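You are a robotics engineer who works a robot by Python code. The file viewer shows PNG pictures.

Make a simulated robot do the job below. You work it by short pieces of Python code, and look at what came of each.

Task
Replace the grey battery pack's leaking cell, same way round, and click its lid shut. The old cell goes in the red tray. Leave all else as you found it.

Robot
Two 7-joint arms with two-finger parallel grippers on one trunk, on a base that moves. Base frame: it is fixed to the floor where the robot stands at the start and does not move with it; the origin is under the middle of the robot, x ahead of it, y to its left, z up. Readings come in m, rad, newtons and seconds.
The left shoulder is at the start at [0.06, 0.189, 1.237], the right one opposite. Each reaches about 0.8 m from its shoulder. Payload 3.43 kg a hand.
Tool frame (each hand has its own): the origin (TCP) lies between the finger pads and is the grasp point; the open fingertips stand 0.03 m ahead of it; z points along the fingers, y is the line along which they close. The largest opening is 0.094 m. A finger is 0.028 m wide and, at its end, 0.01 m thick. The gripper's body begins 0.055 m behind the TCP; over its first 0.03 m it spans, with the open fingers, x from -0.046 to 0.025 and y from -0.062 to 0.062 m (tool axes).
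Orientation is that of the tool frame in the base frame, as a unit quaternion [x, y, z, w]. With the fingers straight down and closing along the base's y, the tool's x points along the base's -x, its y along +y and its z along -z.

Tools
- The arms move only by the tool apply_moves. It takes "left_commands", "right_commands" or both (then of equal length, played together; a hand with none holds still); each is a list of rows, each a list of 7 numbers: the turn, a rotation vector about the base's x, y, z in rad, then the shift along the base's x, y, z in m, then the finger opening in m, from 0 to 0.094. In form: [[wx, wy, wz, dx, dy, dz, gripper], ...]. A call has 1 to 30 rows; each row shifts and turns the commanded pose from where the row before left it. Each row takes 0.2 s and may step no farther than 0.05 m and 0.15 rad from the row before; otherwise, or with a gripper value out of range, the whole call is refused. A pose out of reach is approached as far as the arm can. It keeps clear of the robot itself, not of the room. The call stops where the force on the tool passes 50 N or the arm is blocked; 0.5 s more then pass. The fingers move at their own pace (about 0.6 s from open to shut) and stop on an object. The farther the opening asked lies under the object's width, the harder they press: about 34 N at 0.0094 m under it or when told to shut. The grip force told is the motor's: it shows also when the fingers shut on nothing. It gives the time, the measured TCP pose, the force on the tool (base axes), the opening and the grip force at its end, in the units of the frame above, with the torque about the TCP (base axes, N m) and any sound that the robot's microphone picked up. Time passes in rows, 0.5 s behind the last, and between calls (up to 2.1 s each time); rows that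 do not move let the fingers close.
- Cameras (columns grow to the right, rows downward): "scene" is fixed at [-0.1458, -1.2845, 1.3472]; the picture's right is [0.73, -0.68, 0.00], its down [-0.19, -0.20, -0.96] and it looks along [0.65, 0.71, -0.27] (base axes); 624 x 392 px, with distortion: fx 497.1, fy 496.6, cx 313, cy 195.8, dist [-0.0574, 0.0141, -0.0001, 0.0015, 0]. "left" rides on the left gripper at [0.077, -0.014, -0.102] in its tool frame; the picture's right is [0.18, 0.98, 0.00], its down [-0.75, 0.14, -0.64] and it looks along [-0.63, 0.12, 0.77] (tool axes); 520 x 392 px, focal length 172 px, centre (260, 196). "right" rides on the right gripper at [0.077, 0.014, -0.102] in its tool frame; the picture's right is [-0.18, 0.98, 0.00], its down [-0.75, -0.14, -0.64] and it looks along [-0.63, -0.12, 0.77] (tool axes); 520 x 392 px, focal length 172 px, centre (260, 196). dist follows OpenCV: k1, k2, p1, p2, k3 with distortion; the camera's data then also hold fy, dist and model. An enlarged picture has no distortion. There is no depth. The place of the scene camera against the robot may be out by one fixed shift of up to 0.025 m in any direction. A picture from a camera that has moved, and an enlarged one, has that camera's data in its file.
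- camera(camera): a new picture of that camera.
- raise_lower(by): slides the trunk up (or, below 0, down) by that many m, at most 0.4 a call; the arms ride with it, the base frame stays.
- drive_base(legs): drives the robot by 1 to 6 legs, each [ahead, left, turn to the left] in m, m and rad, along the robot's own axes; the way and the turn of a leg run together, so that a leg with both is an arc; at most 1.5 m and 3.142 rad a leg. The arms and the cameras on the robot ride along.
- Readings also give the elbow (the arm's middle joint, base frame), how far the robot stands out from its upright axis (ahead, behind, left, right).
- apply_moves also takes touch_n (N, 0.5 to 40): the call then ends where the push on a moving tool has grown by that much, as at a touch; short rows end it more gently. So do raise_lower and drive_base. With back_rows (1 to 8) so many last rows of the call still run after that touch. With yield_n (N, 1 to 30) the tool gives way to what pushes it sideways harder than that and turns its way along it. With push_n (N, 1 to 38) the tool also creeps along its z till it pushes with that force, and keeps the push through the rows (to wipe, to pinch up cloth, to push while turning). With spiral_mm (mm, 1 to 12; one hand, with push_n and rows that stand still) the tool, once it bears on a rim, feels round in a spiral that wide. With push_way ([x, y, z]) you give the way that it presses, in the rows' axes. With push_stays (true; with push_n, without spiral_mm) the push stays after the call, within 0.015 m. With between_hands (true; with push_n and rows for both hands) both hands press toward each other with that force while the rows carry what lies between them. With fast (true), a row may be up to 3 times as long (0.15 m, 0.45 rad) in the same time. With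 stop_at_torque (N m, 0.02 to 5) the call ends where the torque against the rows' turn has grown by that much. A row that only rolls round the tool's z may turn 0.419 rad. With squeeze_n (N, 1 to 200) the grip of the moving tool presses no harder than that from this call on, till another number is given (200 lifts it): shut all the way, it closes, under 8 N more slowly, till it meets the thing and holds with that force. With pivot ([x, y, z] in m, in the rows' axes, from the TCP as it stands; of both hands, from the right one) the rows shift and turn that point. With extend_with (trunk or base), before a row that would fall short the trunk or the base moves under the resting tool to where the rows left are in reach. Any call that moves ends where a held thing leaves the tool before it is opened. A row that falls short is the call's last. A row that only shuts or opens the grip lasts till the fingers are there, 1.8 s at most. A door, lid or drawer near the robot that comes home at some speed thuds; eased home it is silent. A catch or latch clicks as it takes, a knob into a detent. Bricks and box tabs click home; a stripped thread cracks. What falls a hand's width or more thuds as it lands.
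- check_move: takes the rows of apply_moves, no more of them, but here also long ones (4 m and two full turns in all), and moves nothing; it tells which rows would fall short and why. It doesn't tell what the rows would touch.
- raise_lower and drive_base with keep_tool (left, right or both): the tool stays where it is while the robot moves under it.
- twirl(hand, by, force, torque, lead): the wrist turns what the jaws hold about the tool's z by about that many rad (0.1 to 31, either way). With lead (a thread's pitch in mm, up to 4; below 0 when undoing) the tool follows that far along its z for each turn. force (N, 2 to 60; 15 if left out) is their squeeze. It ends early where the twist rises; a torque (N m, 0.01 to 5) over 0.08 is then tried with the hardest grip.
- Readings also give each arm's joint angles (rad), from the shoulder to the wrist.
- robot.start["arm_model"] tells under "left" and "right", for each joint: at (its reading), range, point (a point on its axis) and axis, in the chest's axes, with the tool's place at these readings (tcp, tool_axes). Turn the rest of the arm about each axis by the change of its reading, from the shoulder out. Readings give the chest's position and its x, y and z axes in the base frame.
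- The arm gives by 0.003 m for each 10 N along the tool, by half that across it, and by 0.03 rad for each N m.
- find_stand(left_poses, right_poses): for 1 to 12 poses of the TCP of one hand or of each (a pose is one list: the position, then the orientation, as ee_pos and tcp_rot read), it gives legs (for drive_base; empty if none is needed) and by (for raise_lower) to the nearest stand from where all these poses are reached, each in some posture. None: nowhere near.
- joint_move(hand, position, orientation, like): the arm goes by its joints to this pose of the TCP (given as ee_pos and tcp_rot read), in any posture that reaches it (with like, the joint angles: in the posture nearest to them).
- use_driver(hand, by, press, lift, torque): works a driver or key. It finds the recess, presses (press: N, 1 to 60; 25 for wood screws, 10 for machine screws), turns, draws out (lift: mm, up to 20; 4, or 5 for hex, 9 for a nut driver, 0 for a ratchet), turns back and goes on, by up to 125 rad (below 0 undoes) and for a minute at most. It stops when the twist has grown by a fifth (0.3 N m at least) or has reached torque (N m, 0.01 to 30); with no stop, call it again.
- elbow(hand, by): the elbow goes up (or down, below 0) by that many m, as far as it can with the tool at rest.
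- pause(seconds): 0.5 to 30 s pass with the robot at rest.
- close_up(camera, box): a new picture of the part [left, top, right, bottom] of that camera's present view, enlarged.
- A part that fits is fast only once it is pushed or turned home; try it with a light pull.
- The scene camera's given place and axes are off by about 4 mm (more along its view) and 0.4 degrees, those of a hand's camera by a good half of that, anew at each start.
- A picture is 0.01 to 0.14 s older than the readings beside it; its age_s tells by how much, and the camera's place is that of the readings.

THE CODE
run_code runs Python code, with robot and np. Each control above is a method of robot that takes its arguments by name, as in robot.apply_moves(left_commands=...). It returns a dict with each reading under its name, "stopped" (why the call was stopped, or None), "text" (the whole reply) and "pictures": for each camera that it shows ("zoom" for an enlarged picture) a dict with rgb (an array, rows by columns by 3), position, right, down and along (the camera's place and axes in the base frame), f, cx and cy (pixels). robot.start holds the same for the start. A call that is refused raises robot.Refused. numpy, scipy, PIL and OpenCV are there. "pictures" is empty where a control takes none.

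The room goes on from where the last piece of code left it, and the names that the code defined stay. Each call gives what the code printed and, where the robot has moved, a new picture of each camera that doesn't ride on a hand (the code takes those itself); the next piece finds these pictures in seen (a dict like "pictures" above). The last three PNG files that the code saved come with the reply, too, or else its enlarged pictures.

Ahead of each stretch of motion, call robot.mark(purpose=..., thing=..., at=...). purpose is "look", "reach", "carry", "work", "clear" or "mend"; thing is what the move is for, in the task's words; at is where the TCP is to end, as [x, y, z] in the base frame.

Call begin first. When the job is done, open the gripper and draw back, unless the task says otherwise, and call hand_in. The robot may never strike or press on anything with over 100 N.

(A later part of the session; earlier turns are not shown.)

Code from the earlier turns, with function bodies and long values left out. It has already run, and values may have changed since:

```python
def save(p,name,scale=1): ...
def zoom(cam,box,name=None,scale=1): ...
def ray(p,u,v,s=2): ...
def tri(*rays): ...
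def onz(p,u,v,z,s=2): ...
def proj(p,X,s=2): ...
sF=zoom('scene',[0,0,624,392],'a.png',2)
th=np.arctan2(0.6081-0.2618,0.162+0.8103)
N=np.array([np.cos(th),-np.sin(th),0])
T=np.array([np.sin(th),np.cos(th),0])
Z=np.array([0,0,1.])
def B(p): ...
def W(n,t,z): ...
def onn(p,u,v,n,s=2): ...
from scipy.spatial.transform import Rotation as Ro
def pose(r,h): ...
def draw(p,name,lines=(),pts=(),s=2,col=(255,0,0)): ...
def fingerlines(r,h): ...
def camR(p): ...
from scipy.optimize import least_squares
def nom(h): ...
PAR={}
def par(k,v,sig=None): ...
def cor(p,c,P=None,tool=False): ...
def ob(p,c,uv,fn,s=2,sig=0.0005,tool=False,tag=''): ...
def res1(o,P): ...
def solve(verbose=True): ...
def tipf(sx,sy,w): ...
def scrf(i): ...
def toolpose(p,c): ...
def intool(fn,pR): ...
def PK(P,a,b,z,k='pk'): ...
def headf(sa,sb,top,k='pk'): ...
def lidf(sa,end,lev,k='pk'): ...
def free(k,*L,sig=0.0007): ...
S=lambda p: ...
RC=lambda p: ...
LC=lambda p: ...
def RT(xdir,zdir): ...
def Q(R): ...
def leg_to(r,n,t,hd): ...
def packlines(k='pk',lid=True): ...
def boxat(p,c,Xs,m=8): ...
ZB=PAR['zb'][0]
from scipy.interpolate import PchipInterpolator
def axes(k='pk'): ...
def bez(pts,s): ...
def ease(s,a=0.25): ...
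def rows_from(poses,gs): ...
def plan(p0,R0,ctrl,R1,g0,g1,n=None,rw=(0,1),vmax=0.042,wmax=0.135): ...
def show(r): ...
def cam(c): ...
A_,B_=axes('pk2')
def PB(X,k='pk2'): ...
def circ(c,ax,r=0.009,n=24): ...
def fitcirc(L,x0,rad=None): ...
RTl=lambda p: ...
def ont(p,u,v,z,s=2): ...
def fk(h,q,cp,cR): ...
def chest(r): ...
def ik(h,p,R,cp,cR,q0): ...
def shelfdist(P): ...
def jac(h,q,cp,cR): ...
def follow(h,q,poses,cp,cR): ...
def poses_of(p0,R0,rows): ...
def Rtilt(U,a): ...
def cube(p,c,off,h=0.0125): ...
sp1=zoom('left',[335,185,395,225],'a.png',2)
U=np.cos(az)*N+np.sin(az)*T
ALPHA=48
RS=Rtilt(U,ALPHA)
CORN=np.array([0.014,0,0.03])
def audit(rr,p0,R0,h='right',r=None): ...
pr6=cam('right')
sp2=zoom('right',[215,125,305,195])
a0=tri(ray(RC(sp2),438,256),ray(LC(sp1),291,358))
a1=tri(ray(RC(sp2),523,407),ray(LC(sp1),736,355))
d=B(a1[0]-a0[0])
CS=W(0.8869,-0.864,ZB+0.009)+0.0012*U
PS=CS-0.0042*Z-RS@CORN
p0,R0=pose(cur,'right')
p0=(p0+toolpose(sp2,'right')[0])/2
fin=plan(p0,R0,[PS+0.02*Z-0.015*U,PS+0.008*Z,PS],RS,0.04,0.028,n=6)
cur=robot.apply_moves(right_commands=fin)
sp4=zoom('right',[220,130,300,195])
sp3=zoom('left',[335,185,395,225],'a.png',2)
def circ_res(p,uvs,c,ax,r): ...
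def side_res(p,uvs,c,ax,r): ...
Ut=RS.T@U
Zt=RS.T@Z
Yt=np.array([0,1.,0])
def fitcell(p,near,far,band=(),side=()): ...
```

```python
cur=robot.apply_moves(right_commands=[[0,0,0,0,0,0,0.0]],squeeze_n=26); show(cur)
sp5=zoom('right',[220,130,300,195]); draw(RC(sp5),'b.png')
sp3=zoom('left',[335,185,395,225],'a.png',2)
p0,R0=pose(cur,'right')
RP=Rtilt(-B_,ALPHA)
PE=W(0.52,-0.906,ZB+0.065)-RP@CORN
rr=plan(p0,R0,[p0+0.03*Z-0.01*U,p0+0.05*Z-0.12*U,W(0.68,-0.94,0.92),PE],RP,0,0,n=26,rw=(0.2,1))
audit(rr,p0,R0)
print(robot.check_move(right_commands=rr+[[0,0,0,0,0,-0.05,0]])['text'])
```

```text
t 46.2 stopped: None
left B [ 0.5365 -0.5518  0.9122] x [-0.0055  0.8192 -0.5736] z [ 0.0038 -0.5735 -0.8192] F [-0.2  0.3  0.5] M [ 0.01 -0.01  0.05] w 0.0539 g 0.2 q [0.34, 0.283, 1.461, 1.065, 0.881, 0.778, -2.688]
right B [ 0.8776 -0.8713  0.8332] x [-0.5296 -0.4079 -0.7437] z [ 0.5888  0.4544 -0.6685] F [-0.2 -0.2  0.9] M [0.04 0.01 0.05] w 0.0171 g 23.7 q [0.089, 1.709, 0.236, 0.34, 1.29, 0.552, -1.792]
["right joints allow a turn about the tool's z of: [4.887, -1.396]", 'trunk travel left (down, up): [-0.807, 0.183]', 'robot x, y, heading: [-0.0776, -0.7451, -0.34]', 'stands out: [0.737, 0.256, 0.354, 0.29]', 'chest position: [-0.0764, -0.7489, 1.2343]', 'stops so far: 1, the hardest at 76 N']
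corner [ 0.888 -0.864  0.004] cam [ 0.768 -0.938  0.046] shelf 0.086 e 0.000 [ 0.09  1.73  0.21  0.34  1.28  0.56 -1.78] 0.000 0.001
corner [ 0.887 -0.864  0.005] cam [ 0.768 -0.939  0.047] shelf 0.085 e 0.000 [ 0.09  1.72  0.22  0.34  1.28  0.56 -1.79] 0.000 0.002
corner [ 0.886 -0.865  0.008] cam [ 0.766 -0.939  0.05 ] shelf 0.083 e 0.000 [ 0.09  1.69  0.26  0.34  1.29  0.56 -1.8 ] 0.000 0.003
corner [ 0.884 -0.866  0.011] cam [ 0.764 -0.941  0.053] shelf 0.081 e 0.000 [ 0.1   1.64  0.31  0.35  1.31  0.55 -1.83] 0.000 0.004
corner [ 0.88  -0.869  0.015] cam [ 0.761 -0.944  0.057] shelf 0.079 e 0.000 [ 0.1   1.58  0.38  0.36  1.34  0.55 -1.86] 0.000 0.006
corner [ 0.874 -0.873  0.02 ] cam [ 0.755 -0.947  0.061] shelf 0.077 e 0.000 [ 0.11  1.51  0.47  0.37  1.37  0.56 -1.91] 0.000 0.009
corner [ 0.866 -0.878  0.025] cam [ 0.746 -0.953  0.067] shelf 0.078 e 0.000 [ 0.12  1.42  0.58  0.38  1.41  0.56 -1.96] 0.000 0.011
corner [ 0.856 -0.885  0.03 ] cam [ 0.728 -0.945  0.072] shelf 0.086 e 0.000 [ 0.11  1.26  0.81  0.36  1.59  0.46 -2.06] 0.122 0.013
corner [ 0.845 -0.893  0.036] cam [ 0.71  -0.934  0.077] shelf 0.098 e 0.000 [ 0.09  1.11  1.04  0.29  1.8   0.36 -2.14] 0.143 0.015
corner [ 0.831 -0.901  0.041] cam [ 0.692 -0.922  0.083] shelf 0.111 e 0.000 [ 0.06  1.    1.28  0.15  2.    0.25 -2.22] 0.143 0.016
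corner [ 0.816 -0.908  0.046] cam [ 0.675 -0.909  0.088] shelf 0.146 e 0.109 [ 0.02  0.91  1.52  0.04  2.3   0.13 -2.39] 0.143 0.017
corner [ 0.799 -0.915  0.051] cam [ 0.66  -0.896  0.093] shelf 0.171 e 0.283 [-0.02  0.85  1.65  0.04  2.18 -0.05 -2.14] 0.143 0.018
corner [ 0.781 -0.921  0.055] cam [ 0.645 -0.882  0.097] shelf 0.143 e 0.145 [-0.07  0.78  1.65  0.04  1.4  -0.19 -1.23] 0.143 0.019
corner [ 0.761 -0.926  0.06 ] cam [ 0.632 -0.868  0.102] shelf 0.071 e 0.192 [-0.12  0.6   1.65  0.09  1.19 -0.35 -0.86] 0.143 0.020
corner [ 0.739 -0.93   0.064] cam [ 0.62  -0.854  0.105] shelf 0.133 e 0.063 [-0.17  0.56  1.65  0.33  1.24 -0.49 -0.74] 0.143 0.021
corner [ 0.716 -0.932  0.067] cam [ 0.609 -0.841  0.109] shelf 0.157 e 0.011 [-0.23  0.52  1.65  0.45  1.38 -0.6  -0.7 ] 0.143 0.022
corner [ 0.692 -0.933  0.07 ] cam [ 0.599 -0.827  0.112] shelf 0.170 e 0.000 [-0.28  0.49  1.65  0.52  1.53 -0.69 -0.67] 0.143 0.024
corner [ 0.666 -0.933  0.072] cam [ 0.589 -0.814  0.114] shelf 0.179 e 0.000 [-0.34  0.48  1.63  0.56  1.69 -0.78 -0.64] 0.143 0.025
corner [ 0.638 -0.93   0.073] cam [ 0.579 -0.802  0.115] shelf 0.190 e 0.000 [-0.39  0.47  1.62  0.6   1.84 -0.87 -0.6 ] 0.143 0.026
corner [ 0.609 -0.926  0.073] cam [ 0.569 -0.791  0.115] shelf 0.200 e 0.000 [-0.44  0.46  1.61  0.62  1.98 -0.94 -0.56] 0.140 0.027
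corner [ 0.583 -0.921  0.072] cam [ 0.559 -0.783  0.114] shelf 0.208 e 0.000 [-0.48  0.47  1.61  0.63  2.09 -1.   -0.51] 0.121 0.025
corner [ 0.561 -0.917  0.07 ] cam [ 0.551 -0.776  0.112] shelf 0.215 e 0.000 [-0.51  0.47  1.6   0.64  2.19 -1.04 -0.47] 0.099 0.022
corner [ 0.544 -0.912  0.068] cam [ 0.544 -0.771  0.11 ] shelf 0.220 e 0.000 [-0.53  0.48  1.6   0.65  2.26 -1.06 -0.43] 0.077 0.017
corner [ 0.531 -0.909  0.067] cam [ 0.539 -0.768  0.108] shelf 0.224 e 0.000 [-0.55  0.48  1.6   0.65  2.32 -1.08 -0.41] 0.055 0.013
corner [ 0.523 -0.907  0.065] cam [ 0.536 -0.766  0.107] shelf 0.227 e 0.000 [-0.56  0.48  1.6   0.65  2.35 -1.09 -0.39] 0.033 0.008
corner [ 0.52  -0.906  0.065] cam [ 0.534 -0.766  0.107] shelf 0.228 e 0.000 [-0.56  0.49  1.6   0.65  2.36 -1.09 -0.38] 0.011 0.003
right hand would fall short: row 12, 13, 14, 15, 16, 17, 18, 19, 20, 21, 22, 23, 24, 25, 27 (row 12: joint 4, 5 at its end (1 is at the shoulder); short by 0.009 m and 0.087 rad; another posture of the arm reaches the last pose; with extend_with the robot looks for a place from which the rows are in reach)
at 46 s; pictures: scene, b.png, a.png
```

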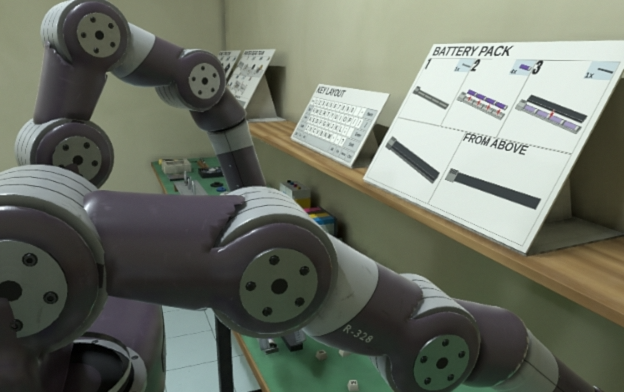

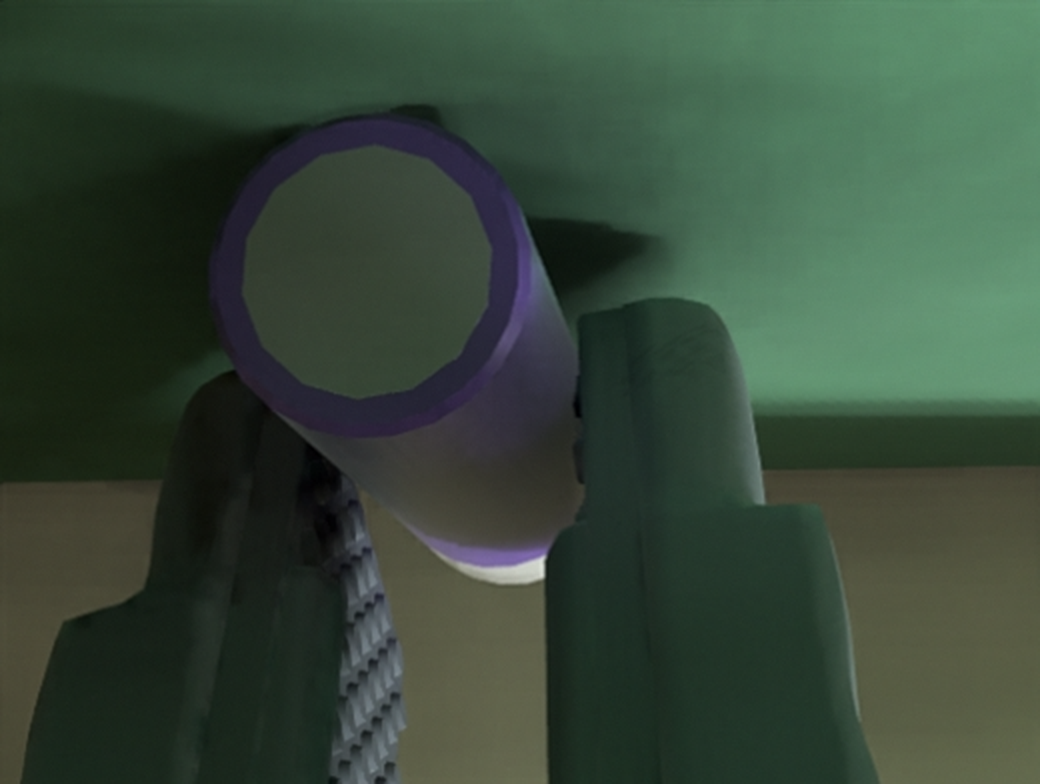

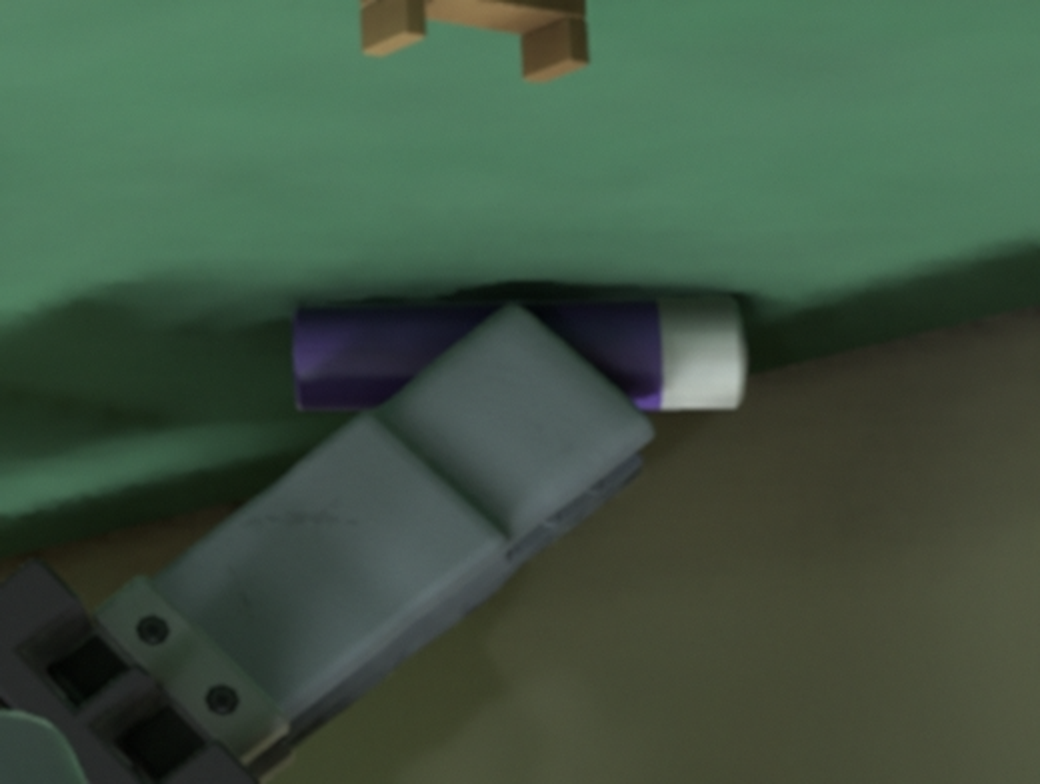

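```python
azP=np.degrees(np.arctan2(-B_@T,-B_@N)); print(azP)
def Raz(azd,a):
    z=np.radians(azd); return Rtilt(np.cos(z)*N+np.sin(z)*T,a)
def keypath(p0,R0,keys,n,g):
    K=np.array(keys,float); f=PchipInterpolator(K[:,0],K[:,1:]); P=[(p0,R0)]
    for i in range(1,n+1):
        v=f(ease(i/n,0.12)); R=Raz(v[3],v[4]); P.append((W(v[0],v[1],ZB+v[2])-R@CORN,R))
    return rows_from(P,[g]*n)
c0=B(p0+R0@CORN)-[0,0,ZB]; print(c0)
keys=[(0,*c0,37.5,48),(0.09,0.872,-0.875,0.028,37.5,48),(0.22,0.79,-0.92,0.05,30,45),(0.40,0.68,-0.96,0.075,3,28),(0.58,0.60,-0.985,0.08,-30,16),(0.8,0.555,-1.04,0.075,-64,30),(1,0.55,-1.095,0.065,azP,48)]
rr=keypath(p0,R0,keys,28,0.0)
audit(rr,p0,R0)
print(robot.check_move(right_commands=rr+[[0,0,0,0,0,-0.055,0]])['text'])
print('gear base',B(onz(S(sF),426,400,ZB)),B(onz(S(sF),385,404,ZB)))
sb=zoom('left',[0,140,260,290],'a.png',2)
```

```text
-90.17937663474183
[ 0.8879 -0.8634  0.0036]
corner [ 0.888 -0.864  0.005] cam [ 0.768 -0.938  0.047] shelf 0.084 e 0.000 [ 0.09  1.72  0.22  0.34  1.28  0.55 -1.78] 0.003 0.002
corner [ 0.886 -0.865  0.011] cam [ 0.766 -0.939  0.053] shelf 0.080 e 0.000 [ 0.09  1.66  0.28  0.35  1.3   0.55 -1.81] 0.000 0.006
corner [ 0.881 -0.869  0.019] cam [ 0.761 -0.943  0.061] shelf 0.075 e 0.000 [ 0.1   1.56  0.4   0.37  1.34  0.55 -1.86] 0.000 0.011
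corner [ 0.871 -0.876  0.029] cam [ 0.751 -0.95   0.071] shelf 0.072 e 0.000 [ 0.12  1.43  0.54  0.39  1.39  0.55 -1.94] 0.000 0.015
corner [ 0.851 -0.888  0.037] cam [ 0.73 -0.96  0.08] shelf 0.078 e 0.000 [ 0.14  1.26  0.75  0.41  1.48  0.54 -2.04] 0.023 0.025
corner [ 0.822 -0.904  0.043] cam [ 0.698 -0.97   0.089] shelf 0.092 e 0.000 [ 0.17  1.06  0.98  0.44  1.58  0.52 -2.15] 0.050 0.033
corner [ 0.793 -0.919  0.049] cam [ 0.666 -0.976  0.098] shelf 0.109 e 0.000 [ 0.19  0.89  1.18  0.48  1.67  0.49 -2.23] 0.062 0.033
corner [ 0.767 -0.93   0.056] cam [ 0.639 -0.977  0.11 ] shelf 0.121 e 0.000 [ 0.2   0.73  1.33  0.52  1.74  0.43 -2.27] 0.083 0.028
corner [ 0.741 -0.939  0.063] cam [ 0.612 -0.972  0.126] shelf 0.128 e 0.000 [ 0.18  0.57  1.44  0.61  1.8   0.34 -2.24] 0.122 0.027
corner [ 0.715 -0.948  0.069] cam [ 0.589 -0.965  0.143] shelf 0.133 e 0.000 [ 0.16  0.44  1.48  0.72  1.83  0.23 -2.18] 0.142 0.025
corner [ 0.692 -0.956  0.074] cam [ 0.57  -0.956  0.157] shelf 0.139 e 0.000 [ 0.14  0.36  1.48  0.84  1.87  0.14 -2.09] 0.145 0.023
corner [ 0.67  -0.963  0.076] cam [ 0.555 -0.949  0.166] shelf 0.147 e 0.000 [ 0.13  0.3   1.46  0.94  1.91  0.06 -2.02] 0.134 0.021
corner [ 0.65  -0.969  0.078] cam [ 0.543 -0.94   0.175] shelf 0.154 e 0.000 [ 0.12  0.29  1.4   1.05  1.96 -0.   -1.95] 0.144 0.020
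corner [ 0.63  -0.974  0.079] cam [ 0.534 -0.933  0.183] shelf 0.160 e 0.000 [ 0.12  0.3   1.32  1.17  2.03 -0.06 -1.89] 0.148 0.018
corner [ 0.613 -0.979  0.08 ] cam [ 0.528 -0.927  0.188] shelf 0.167 e 0.000 [ 0.12  0.3   1.27  1.24  2.1  -0.09 -1.84] 0.141 0.017
corner [ 0.6   -0.985  0.08 ] cam [ 0.523 -0.924  0.19 ] shelf 0.175 e 0.000 [ 0.13  0.26  1.31  1.24  2.15 -0.13 -1.77] 0.126 0.015
corner [ 0.588 -0.993  0.08 ] cam [ 0.518 -0.923  0.188] shelf 0.186 e 0.000 [ 0.14  0.17  1.45  1.18  2.16 -0.17 -1.67] 0.118 0.015
corner [ 0.578 -1.003  0.079] cam [ 0.513 -0.922  0.184] shelf 0.199 e 0.000 [ 0.14  0.05  1.63  1.07  2.12 -0.22 -1.54] 0.119 0.015
corner [ 0.568 -1.014  0.078] cam [ 0.509 -0.922  0.177] shelf 0.180 e 0.106 [ 0.14 -0.03  1.65  1.06  1.93 -0.27 -1.25] 0.122 0.014
corner [ 0.561 -1.025  0.077] cam [ 0.509 -0.923  0.169] shelf 0.188 e 0.115 [ 0.12 -0.03  1.65  1.09  1.71 -0.33 -0.91] 0.122 0.013
corner [ 0.556 -1.036  0.076] cam [ 0.512 -0.925  0.161] shelf 0.208 e 0.061 [ 0.11  0.03  1.65  1.11  1.58 -0.41 -0.68] 0.119 0.011
corner [ 0.554 -1.047  0.074] cam [ 0.52  -0.927  0.153] shelf 0.221 e 0.017 [ 0.09  0.09  1.65  1.1   1.58 -0.49 -0.56] 0.114 0.009
corner [ 0.552 -1.057  0.072] cam [ 0.529 -0.931  0.144] shelf 0.223 e 0.001 [ 0.08  0.15  1.65  1.06  1.62 -0.57 -0.5 ] 0.113 0.009
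corner [ 0.551 -1.068  0.07 ] cam [ 0.538 -0.936  0.134] shelf 0.218 e 0.000 [ 0.06  0.22  1.63  1.    1.67 -0.65 -0.46] 0.113 0.009
corner [ 0.55  -1.08   0.068] cam [ 0.549 -0.943  0.123] shelf 0.210 e 0.000 [ 0.05  0.31  1.6   0.94  1.73 -0.74 -0.42] 0.110 0.009
corner [ 0.55  -1.088  0.066] cam [ 0.557 -0.949  0.114] shelf 0.204 e 0.000 [ 0.04  0.39  1.57  0.89  1.77 -0.81 -0.41] 0.083 0.007
corner [ 0.55  -1.093  0.065] cam [ 0.563 -0.953  0.109] shelf 0.201 e 0.000 [ 0.04  0.44  1.55  0.85  1.79 -0.85 -0.4 ] 0.050 0.004
corner [ 0.55  -1.095  0.065] cam [ 0.564 -0.955  0.107] shelf 0.199 e 0.000 [ 0.04  0.45  1.54  0.84  1.8  -0.87 -0.4 ] 0.017 0.002
every row is in reach
gear base [0.6429 0.6283 0.7991] [0.5605 0.6317 0.7991]
at 46 s; pictures: scene, a.png
```

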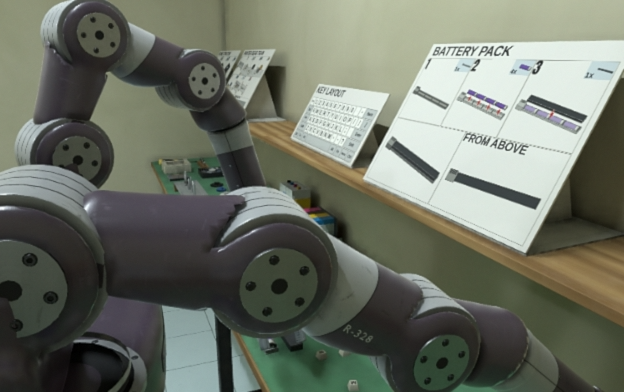

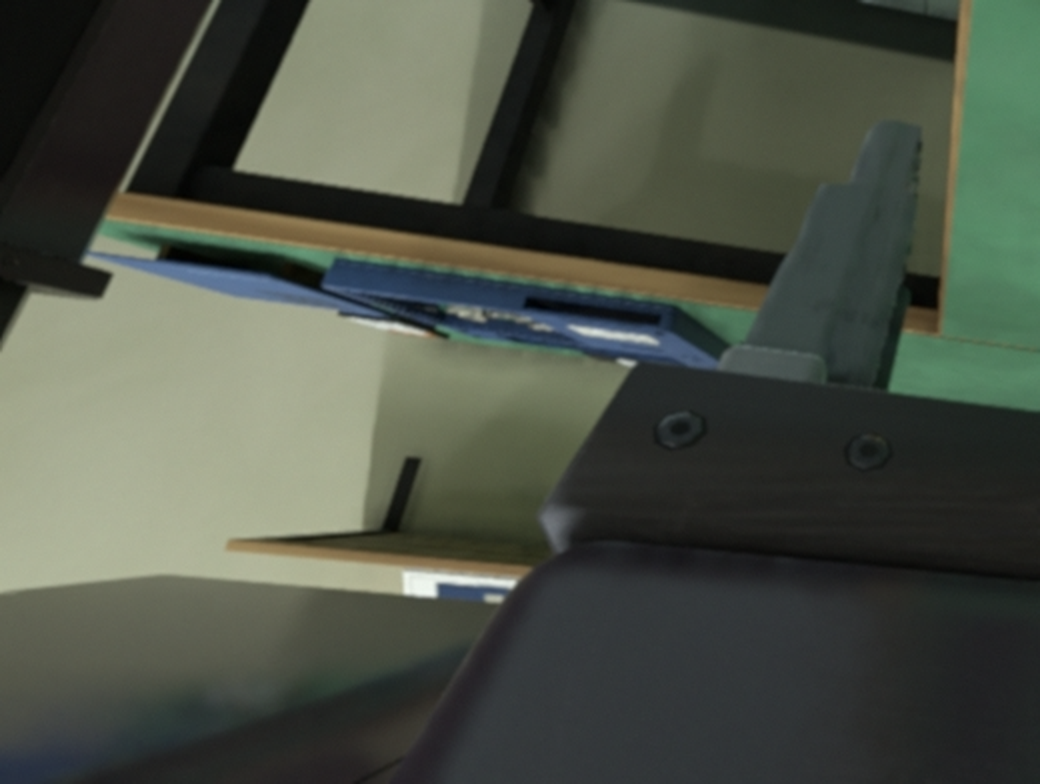

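```python
RV=RT(B_,-Z)
def variant(ne,te,amin,n=26):
    keys=[(0,*c0,37.5,48),(0.09,0.870,-0.876,0.024,37.5,48),(0.22,0.79,-0.915,0.046,30,46),(0.40,0.68,-0.945,0.07,3,(48+2*amin)/3),(0.58,0.595,-0.955+0.3*(te+0.97),0.075,-30,amin),(0.8,ne+0.015,-0.96+0.7*(te+0.97),0.07,-64,(48+amin)/2),(1,ne,te,0.062,azP,48)]
    return keypath(p0,R0,keys,n,0.0)
for ne,te,amin in [(0.52,-0.92,30),(0.52,-0.97,30),(0.52,-0.97,40),(0.52,-0.97,20),(0.53,-1.02,28),(0.55,-1.02,28)]:
    rr=variant(ne,te,amin,22)
    pe,Re=poses_of(p0,R0,rr)[-1]
    fu=[(pe,Re),(pe-0.052*Z,Re),(pe-0.01*Z,Re),(W(ne+0.048,te+0.024,0.865),RV),(W(ne+0.048,te+0.024,0.831),RV),(W(ne+0.048,te+0.024,0.865),RV),(W(ne,te+0.033,0.865),RV),(W(ne,te+0.033,0.835),RV)]
    print(ne,te,amin,robot.check_move(right_commands=rr+rows_from(fu,[0]*7))['text'])
```

```text
0.52 -0.92 30 right hand would fall short: row 10, 11, 12, 13, 14, 15, 16, 17, 18, 19, 20, 21, 22, 23, 24, 25, 26, 27 (row 10: joint 3, 5 at its end (1 is at the shoulder); short by 0.017 m and 0.122 rad; another posture of the arm reaches the last pose; with extend_with the robot looks for a place from which the rows are in reach)
0.52 -0.97 30 right hand would fall short: row 10, 11, 12, 13, 14, 15, 16, 17, 18, 19, 20, 21, 22, 23, 24, 25, 26 (row 10: joint 3, 5 at its end (1 is at the shoulder); short by 0.017 m and 0.122 rad; another posture of the arm reaches the last pose; with extend_with the robot looks for a place from which the rows are in reach)
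0.52 -0.97 40 right hand would fall short: row 10, 11, 12, 13, 14, 15, 16, 17, 18, 19, 20, 21, 22, 23, 24, 25, 26, 27, 28, 29 (row 10: joint 3, 5, 7 at its end (1 is at the shoulder); short by 0.025 m and 0.157 rad; another posture of the arm reaches the last pose; with extend_with the robot looks for a place from which the rows are in reach)
0.52 -0.97 20 every row is in reach
0.53 -1.02 28 right hand would fall short: row 10, 11, 12, 13, 14, 15, 16, 17, 18, 19, 20, 21, 22, 23, 24, 25, 27 (row 10: joint 3, 5 at its end (1 is at the shoulder); short by 0.014 m and 0.087 rad; another posture of the arm reaches the last pose; with extend_with the robot looks for a place from which the rows are in reach)
0.55 -1.02 28 right hand would fall short: row 10, 11, 12, 13, 14, 15, 16, 17, 18, 19, 20, 21, 22, 23, 24, 25, 26, 27 (row 10: joint 3, 5 at its end (1 is at the shoulder); short by 0.014 m and 0.087 rad; another posture of the arm reaches the last pose; with extend_with the robot looks for a place from which the rows are in reach)
at 46 s; pictures: scene
```

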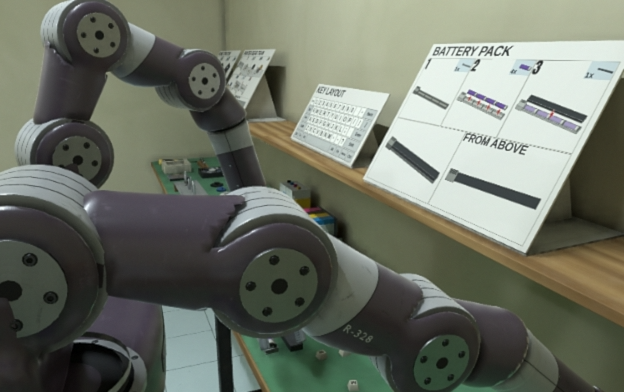

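```python
for ne,te,amin in [(0.52,-0.98,20),(0.52,-0.98,17),(0.52,-0.98,14)]:
    rr=variant(ne,te,amin,29); A=np.array(rr)
    print(ne,te,amin,np.linalg.norm(A[:,:3],axis=1).max(),np.linalg.norm(A[:,3:6],axis=1).max(),robot.check_move(right_commands=rr+[[0,0,0,0,0,-0.052,0]])['text'])
audit(variant(0.52,-0.98,17,29),p0,R0)
```

```text
0.52 -0.98 20 0.14107916030061904 0.030800138829479465 every row is in reach
0.52 -0.98 17 0.14668242074132307 0.030798918811442314 every row is in reach
0.52 -0.98 14 0.15272151071134193 0.030797909710511148 every row is in reach
corner [ 0.888 -0.864  0.005] cam [ 0.768 -0.938  0.047] shelf 0.085 e 0.000 [ 0.09  1.72  0.22  0.34  1.28  0.55 -1.78] 0.003 0.001
corner [ 0.886 -0.866  0.009] cam [ 0.766 -0.94   0.051] shelf 0.082 e 0.000 [ 0.09  1.67  0.27  0.35  1.3   0.55 -1.81] 0.000 0.005
corner [ 0.881 -0.869  0.016] cam [ 0.761 -0.944  0.058] shelf 0.078 e 0.000 [ 0.1   1.58  0.39  0.36  1.34  0.55 -1.86] 0.000 0.009
corner [ 0.87  -0.876  0.024] cam [ 0.751 -0.95   0.066] shelf 0.076 e 0.000 [ 0.12  1.45  0.53  0.37  1.39  0.55 -1.94] 0.000 0.014
corner [ 0.853 -0.886  0.031] cam [ 0.732 -0.958  0.073] shelf 0.080 e 0.000 [ 0.14  1.3   0.72  0.39  1.47  0.55 -2.03] 0.016 0.021
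corner [ 0.827 -0.899  0.038] cam [ 0.703 -0.966  0.082] shelf 0.093 e 0.000 [ 0.16  1.12  0.95  0.41  1.58  0.53 -2.15] 0.042 0.030
corner [ 0.799 -0.912  0.044] cam [ 0.673 -0.972  0.09 ] shelf 0.111 e 0.000 [ 0.18  0.94  1.16  0.43  1.68  0.5  -2.24] 0.056 0.031
corner [ 0.774 -0.92   0.05 ] cam [ 0.646 -0.972  0.1  ] shelf 0.125 e 0.000 [ 0.19  0.79  1.33  0.46  1.76  0.46 -2.29] 0.069 0.026
corner [ 0.749 -0.928  0.056] cam [ 0.62  -0.966  0.115] shelf 0.131 e 0.000 [ 0.17  0.63  1.45  0.53  1.82  0.37 -2.28] 0.112 0.025
corner [ 0.725 -0.935  0.062] cam [ 0.597 -0.957  0.133] shelf 0.134 e 0.000 [ 0.14  0.49  1.5   0.64  1.86  0.25 -2.21] 0.140 0.024
corner [ 0.701 -0.941  0.067] cam [ 0.578 -0.947  0.148] shelf 0.137 e 0.000 [ 0.11  0.4   1.48  0.78  1.88  0.15 -2.12] 0.147 0.022
corner [ 0.679 -0.945  0.07 ] cam [ 0.562 -0.937  0.159] shelf 0.144 e 0.000 [ 0.09  0.34  1.47  0.89  1.92  0.07 -2.04] 0.134 0.020
corner [ 0.658 -0.949  0.072] cam [ 0.548 -0.927  0.167] shelf 0.152 e 0.000 [ 0.07  0.29  1.46  0.97  1.98  0.   -1.98] 0.131 0.019
corner [ 0.638 -0.952  0.073] cam [ 0.537 -0.917  0.174] shelf 0.160 e 0.000 [ 0.06  0.27  1.43  1.05  2.05 -0.06 -1.91] 0.139 0.019
corner [ 0.619 -0.955  0.074] cam [ 0.528 -0.908  0.179] shelf 0.169 e 0.000 [ 0.05  0.24  1.42  1.11  2.12 -0.1  -1.85] 0.138 0.018
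corner [ 0.603 -0.957  0.075] cam [ 0.52  -0.9    0.183] shelf 0.178 e 0.000 [ 0.05  0.2   1.45  1.13  2.18 -0.14 -1.78] 0.129 0.016
corner [ 0.589 -0.959  0.075] cam [ 0.513 -0.893  0.183] shelf 0.189 e 0.000 [ 0.04  0.12  1.55  1.1   2.2  -0.19 -1.69] 0.117 0.015
corner [ 0.575 -0.961  0.074] cam [ 0.505 -0.885  0.18 ] shelf 0.189 e 0.049 [ 0.01  0.01  1.65  1.06  2.12 -0.24 -1.48] 0.115 0.015
corner [ 0.563 -0.962  0.074] cam [ 0.498 -0.876  0.174] shelf 0.183 e 0.128 [-0.03 -0.06  1.65  1.1   1.89 -0.29 -1.11] 0.119 0.014
corner [ 0.552 -0.963  0.073] cam [ 0.492 -0.866  0.166] shelf 0.202 e 0.109 [-0.09 -0.04  1.65  1.17  1.69 -0.36 -0.75] 0.121 0.013
corner [ 0.542 -0.965  0.071] cam [ 0.49  -0.857  0.157] shelf 0.230 e 0.050 [-0.15  0.02  1.65  1.21  1.61 -0.45 -0.51] 0.120 0.010
corner [ 0.536 -0.967  0.07 ] cam [ 0.492 -0.85   0.149] shelf 0.247 e 0.011 [-0.21  0.07  1.65  1.21  1.65 -0.54 -0.39] 0.115 0.007
corner [ 0.531 -0.969  0.069] cam [ 0.498 -0.845  0.141] shelf 0.252 e 0.000 [-0.25  0.13  1.64  1.18  1.73 -0.61 -0.34] 0.109 0.005
corner [ 0.527 -0.971  0.068] cam [ 0.504 -0.841  0.133] shelf 0.250 e 0.000 [-0.29  0.2   1.61  1.14  1.82 -0.69 -0.31] 0.107 0.004
corner [ 0.524 -0.974  0.066] cam [ 0.512 -0.839  0.125] shelf 0.246 e 0.000 [-0.32  0.27  1.58  1.1   1.91 -0.76 -0.28] 0.105 0.004
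corner [ 0.521 -0.976  0.064] cam [ 0.521 -0.839  0.116] shelf 0.239 e 0.000 [-0.34  0.36  1.54  1.05  1.99 -0.83 -0.27] 0.099 0.003
corner [ 0.52  -0.978  0.063] cam [ 0.528 -0.839  0.109] shelf 0.233 e 0.000 [-0.35  0.42  1.5   1.    2.05 -0.89 -0.26] 0.072 0.002
corner [ 0.52  -0.98   0.062] cam [ 0.533 -0.839  0.105] shelf 0.229 e 0.000 [-0.35  0.46  1.48  0.98  2.08 -0.92 -0.26] 0.043 0.001
corner [ 0.52  -0.98   0.062] cam [ 0.534 -0.84   0.104] shelf 0.228 e 0.000 [-0.35  0.48  1.47  0.97  2.09 -0.93 -0.26] 0.014 0.000
at 46 s; pictures: scene
```

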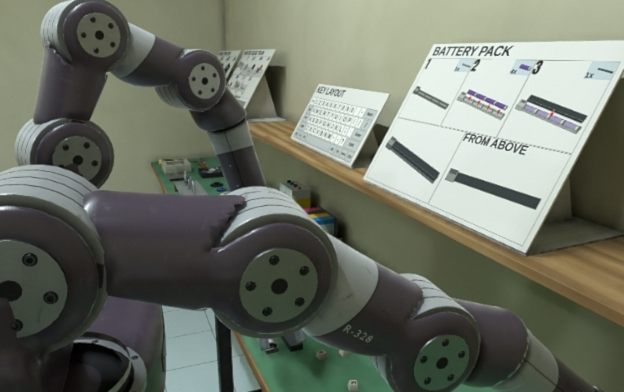

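```python
SLOT=PK(PAR,0.0005,-0.192,0.011,'pk2')
robot.mark(purpose='carry',thing="spare cell to the battery pack's empty slot",at=(SLOT-RP@CORN).tolist())
cur=robot.apply_moves(right_commands=variant(0.52,-0.98,17,29)); show(cur)
sp6=zoom('right',[220,130,300,195]); draw(RC(sp6),'b.png')
p=cam('left'); save(p,'a.png',2)
pp,RR1=pose(cur,'right'); print(B(pp+RR1@CORN))
```

```text
t 52.2 stopped: None
left B [ 0.5368 -0.5517  0.9121] x [-0.0055  0.8192 -0.5736] z [ 0.0038 -0.5735 -0.8192] F [ 0.2  0.4 -0.3] M [ 0.03  0.01 -0.01] w 0.0539 g 0.0 q [0.34, 0.297, 1.459, 1.054, 0.883, 0.777, -2.69]
right B [ 0.5206 -0.9666  0.8928] x [-0.0022  0.6726 -0.74  ] z [-0.0047 -0.74   -0.6726] F [ 0.7  1.1 -0.9] M [ 0.03 -0.01  0.03] w 0.0171 g 23.5 q [-0.351, 0.482, 1.468, 0.97, 2.094, -0.927, -0.265]
["right joints allow a turn about the tool's z of: [3.316, -3.142]", 'trunk travel left (down, up): [-0.807, 0.183]', 'robot x, y, heading: [-0.0776, -0.7451, -0.34]', 'stands out: [0.41, 0.256, 0.354, 0.272]', 'chest position: [-0.0773, -0.7474, 1.237]', 'stops so far: 1, the hardest at 76 N']
[ 0.5204 -0.9793  0.8623]
at 52 s; pictures: scene, b.png, a.png
```

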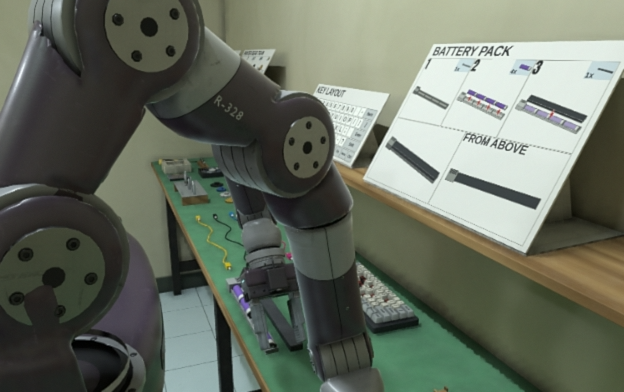

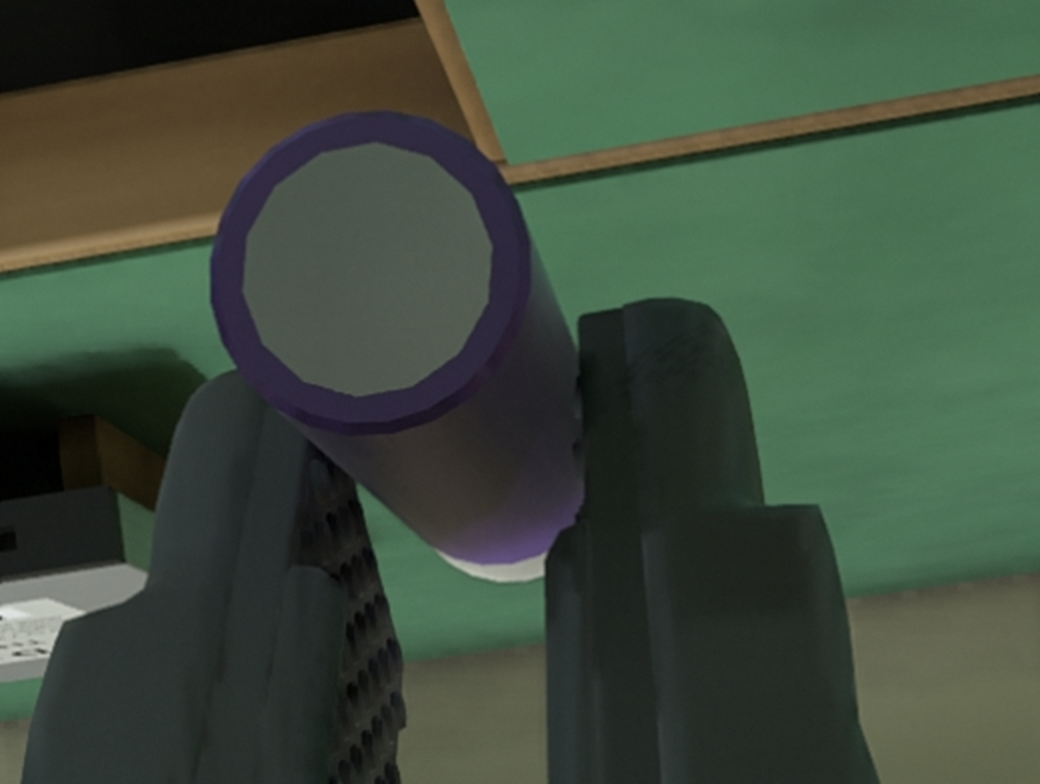

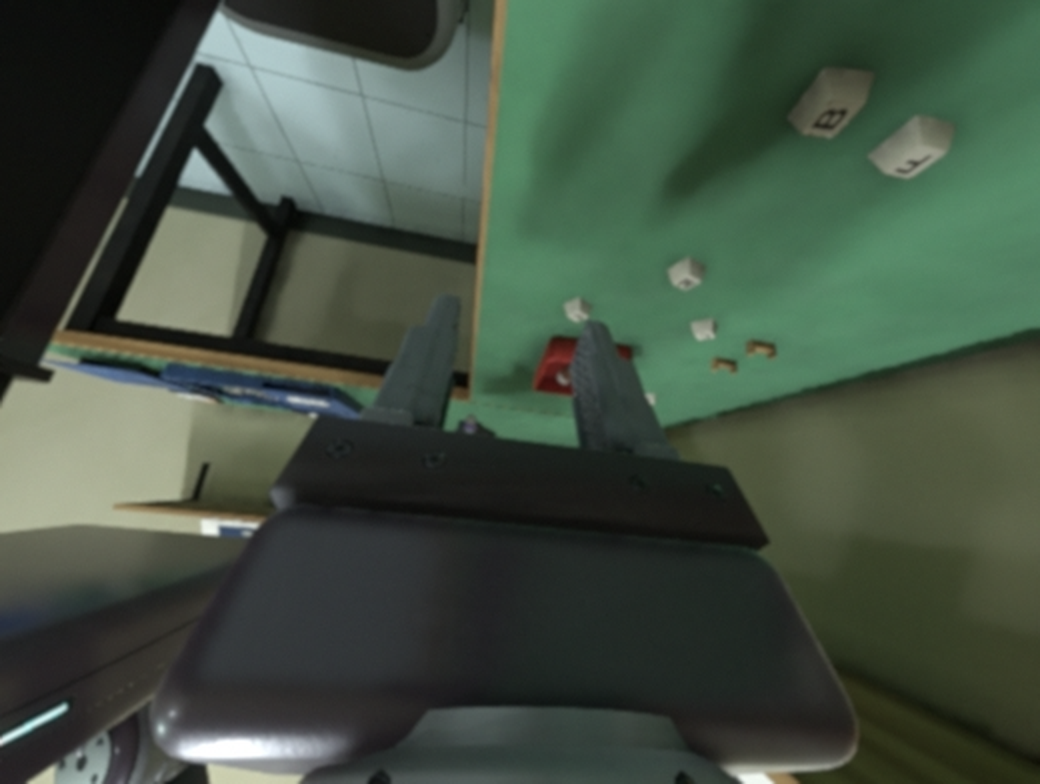

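```python
p0,R0=pose(cur,'right'); b0=B(np.array([*cur['robot x, y, heading'][:2],0])); print(b0)
for n0,t0 in [(0.208,-0.097),(0.235,-0.097),(0.25,-0.097)]:
    sh=W(b0[0]-n0,b0[1]-t0,0)
    ps=SLOT+sh-RP@CORN; pl_=W(0.6,-0.324,0.831)+sh; pk_=W(0.552,-0.315,0.836)+sh
    rows=plan(p0,R0,[ps],RP,0,0,n=2)+plan(ps,RP,[ps+0.05*Z,pl_+0.05*Z,pl_+0.02*Z],RV,0,0,n=12,rw=(0.15,1))+plan(pl_+0.02*Z,RV,[pl_],RV,0,0,n=2)+plan(pl_,RV,[pl_+0.05*Z,pk_+0.05*Z,pk_],RV,0,0,n=8)
    F=follow('right',cur['right_joint angles'],poses_of(p0,R0,rows),*chest(cur))
    print(n0,t0,robot.check_move(right_commands=rows)['text'],max(e for q,e in F)); print(F[1][0].round(2),F[15][0].round(2),F[-1][0].round(2))
```

```text
[ 0.1769 -0.7279  0.    ]
0.208 -0.097 every row is in reach 0.08208924740461992
[-0.35  0.74  1.43  0.79  2.07 -0.91 -0.22] [ 0.12  1.07  0.34  1.74  2.85  0.01 -1.39] [ 0.1   0.67  1.01  1.47  2.85  0.01 -1.38]
0.235 -0.097 every row is in reach 0.0001884105794797845
[-0.38  0.68  1.5   0.84  2.05 -0.89 -0.15] [ 0.13  0.82  0.78  1.54  2.59  0.   -1.14] [ 0.11  0.5   1.27  1.38  2.61  0.   -1.14]
0.25 -0.097 every row is in reach 0.0001983774506722439
[-0.4   0.65  1.54  0.87  2.05 -0.87 -0.11] [ 0.13  0.71  0.96  1.47  2.38  0.   -0.94] [ 0.12  0.41  1.4   1.33  2.39  0.   -0.94]
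at 52 s; pictures: scene
```

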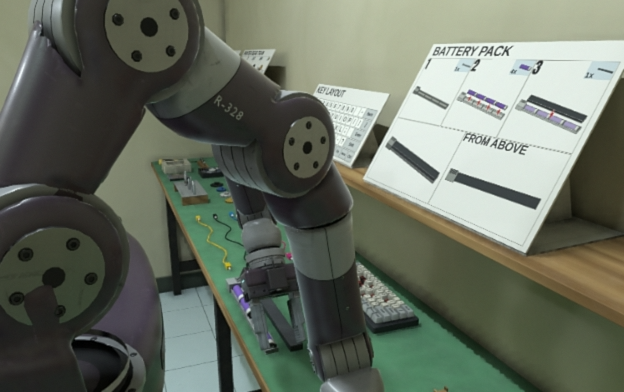

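```python
cur=robot.drive_base(legs=[leg_to(cur,0.243,-0.097,-th)]); show(cur)
p0,R0=pose(cur,'right'); print(PB(p0+R0@CORN))
sp7=zoom('right',[190,70,330,195]); draw(RC(sp7),'b.png',packlines('pk2',False))
s13=zoom('scene',[215,270,305,360]); draw(S(s13),'c.png',fingerlines(cur,'right'))
CH,AXH=fitcell(sp6,[(210,275),(238,370),(300,423),(365,435),(450,408),(510,343),(531,262),(498,160),(385,111),(262,157)],[(440,554),(470,576),(505,582),(542,577)],[(445,552),(500,565),(542,556)],[(560,305),(340,465)])
```

```text
t 56.1 stopped: None
left B [0.6029 0.0765 0.9123] x [-0.0087  0.8195 -0.573 ] z [ 0.0048 -0.573  -0.8196] F [0.2 0.4 0.5] M [-0.01 -0.   -0.01] w 0.0539 g 0.0 q [0.34, 0.298, 1.459, 1.052, 0.883, 0.777, -2.69]
right B [ 0.5857 -0.3369  0.8921] x [ 0.002   0.6705 -0.7419] z [-0.006  -0.7419 -0.6705] F [ 0.6 -1.3 -0.4] M [ 0.01 -0.01 -0.02] w 0.0171 g 23.3 q [-0.353, 0.501, 1.435, 0.998, 2.091, -0.925, -0.248]
['trunk travel left (down, up): [-0.81, 0.18]', 'robot x, y, heading: [0.1928, -0.1753, -0.339]', 'stands out: [0.41, 0.257, 0.355, 0.272]', 'chest position: [0.1959, -0.1764, 1.2381]', 'stops so far: 1, the hardest at 76 N']
[ 0.0343 -0.1939  0.0624]
cell rel. corner (along, y, up, yaw, pitch) [ 0.0004  0.0003  0.0045  0.0068 -0.005 ] res mm 0.25335567249913127
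at 56 s; pictures: scene, b.png, c.png
```

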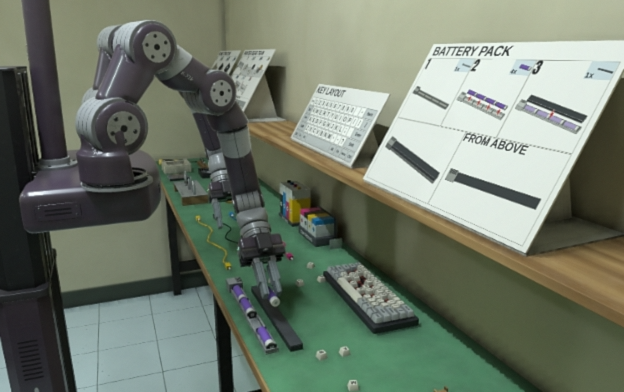

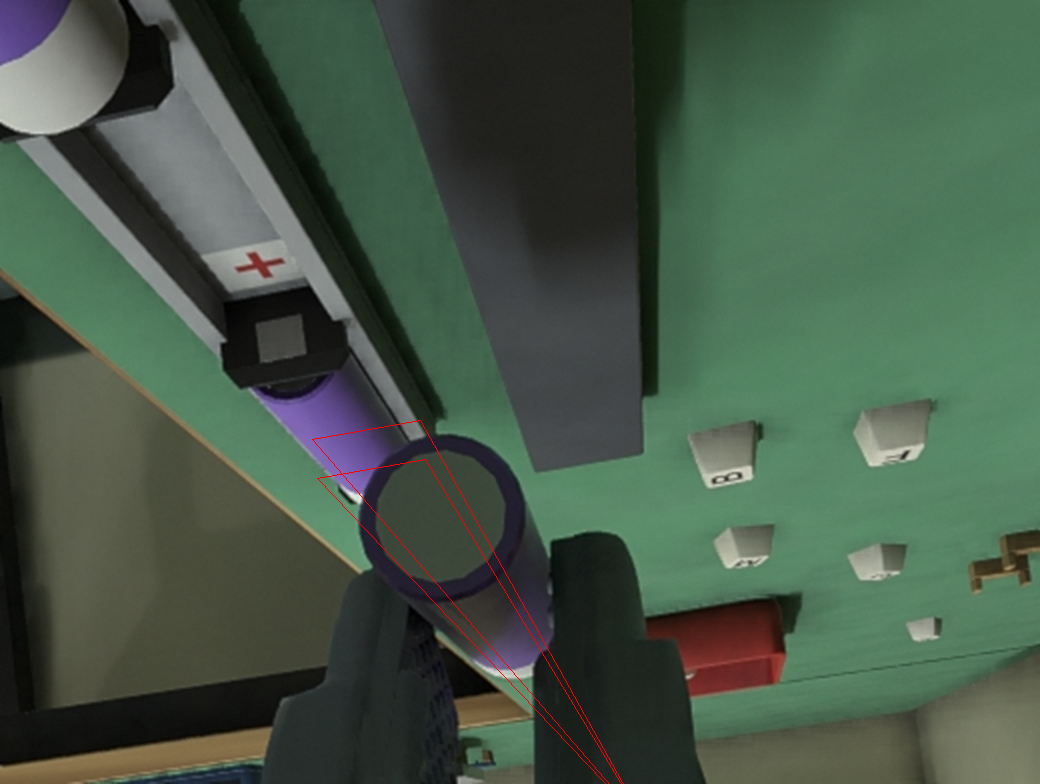

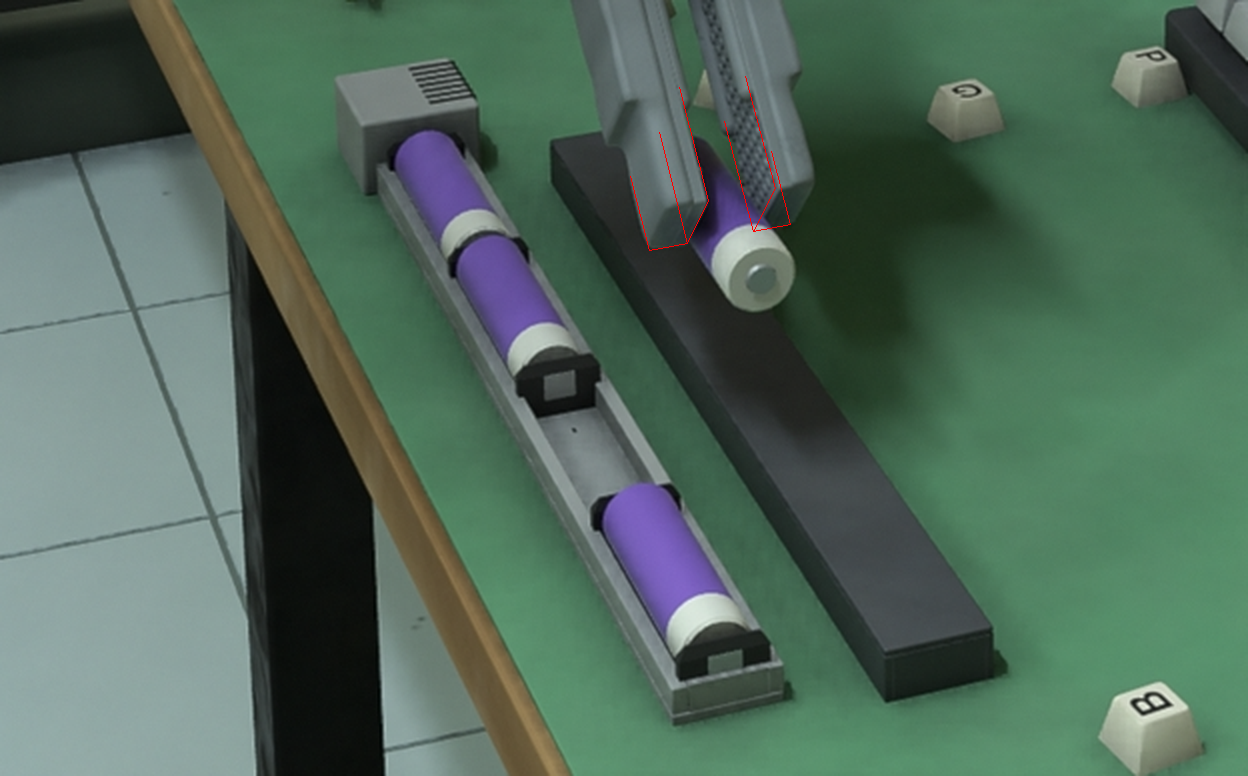

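```python
def Ralign():
    a=RP@AXH; v=np.cross(a,-B_); return Ro.from_rotvec(v*0.7).as_matrix()@RP
RP2=Ralign()
p0=(p0+toolpose(sp7,'right')[0])/2
PH=PK(PAR,0.0008,-0.1917,0.031,'pk2')-RP2@CH
rr=plan(p0,R0,[PH+0.03*Z,PH+0.015*Z,PH],RP2,0,0,n=6)
cur=robot.apply_moves(right_commands=rr); show(cur)
p0,R0=pose(cur,'right'); print(PB(p0+R0@CH))
sp8=zoom('right',[200,95,300,185]); draw(RC(sp8),'b.png'); tp=toolpose(sp8,'right'); print(PB(tp[0]+tp[1]@CH))
s14=zoom('scene',[235,293,280,335]); draw(S(s14),'c.png',[circ(PK(PAR,0.0005,b,0.031,'pk2'),B_) for b in (-0.1917+0.0317,-0.1917-0.0203,-0.1917-0.0305)])
```

```text
t 57.6 stopped: None
left B [0.6027 0.0759 0.9124] x [-0.0069  0.8178 -0.5754] z [ 0.0047 -0.5754 -0.8178] F [ 0.5 -0.  -0.6] M [-0.02 -0.02 -0.03] w 0.0539 g 0.0 q [0.34, 0.297, 1.459, 1.054, 0.883, 0.777, -2.69]
right B [ 0.55   -0.3342  0.8574] x [ 0.0025  0.668  -0.7442] z [-0.0088 -0.7442 -0.6679] F [-0.1 -1.2 -1. ] M [-0.05  0.01  0.02] w 0.0171 g 23.3 q [-0.41, 0.623, 1.44, 1.002, 2.054, -0.873, -0.094]
["right joints allow a turn about the tool's z of: [3.142, -3.316]", 'trunk travel left (down, up): [-0.81, 0.18]', 'robot x, y, heading: [0.1928, -0.1754, -0.339]', 'stands out: [0.41, 0.257, 0.354, 0.274]', 'chest position: [0.1962, -0.1786, 1.2373]', 'stops so far: 1, the hardest at 76 N']
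[-0.0011 -0.1918  0.0322]
[ 0.0015 -0.1921  0.0314]
at 58 s; pictures: scene, b.png, c.png
```

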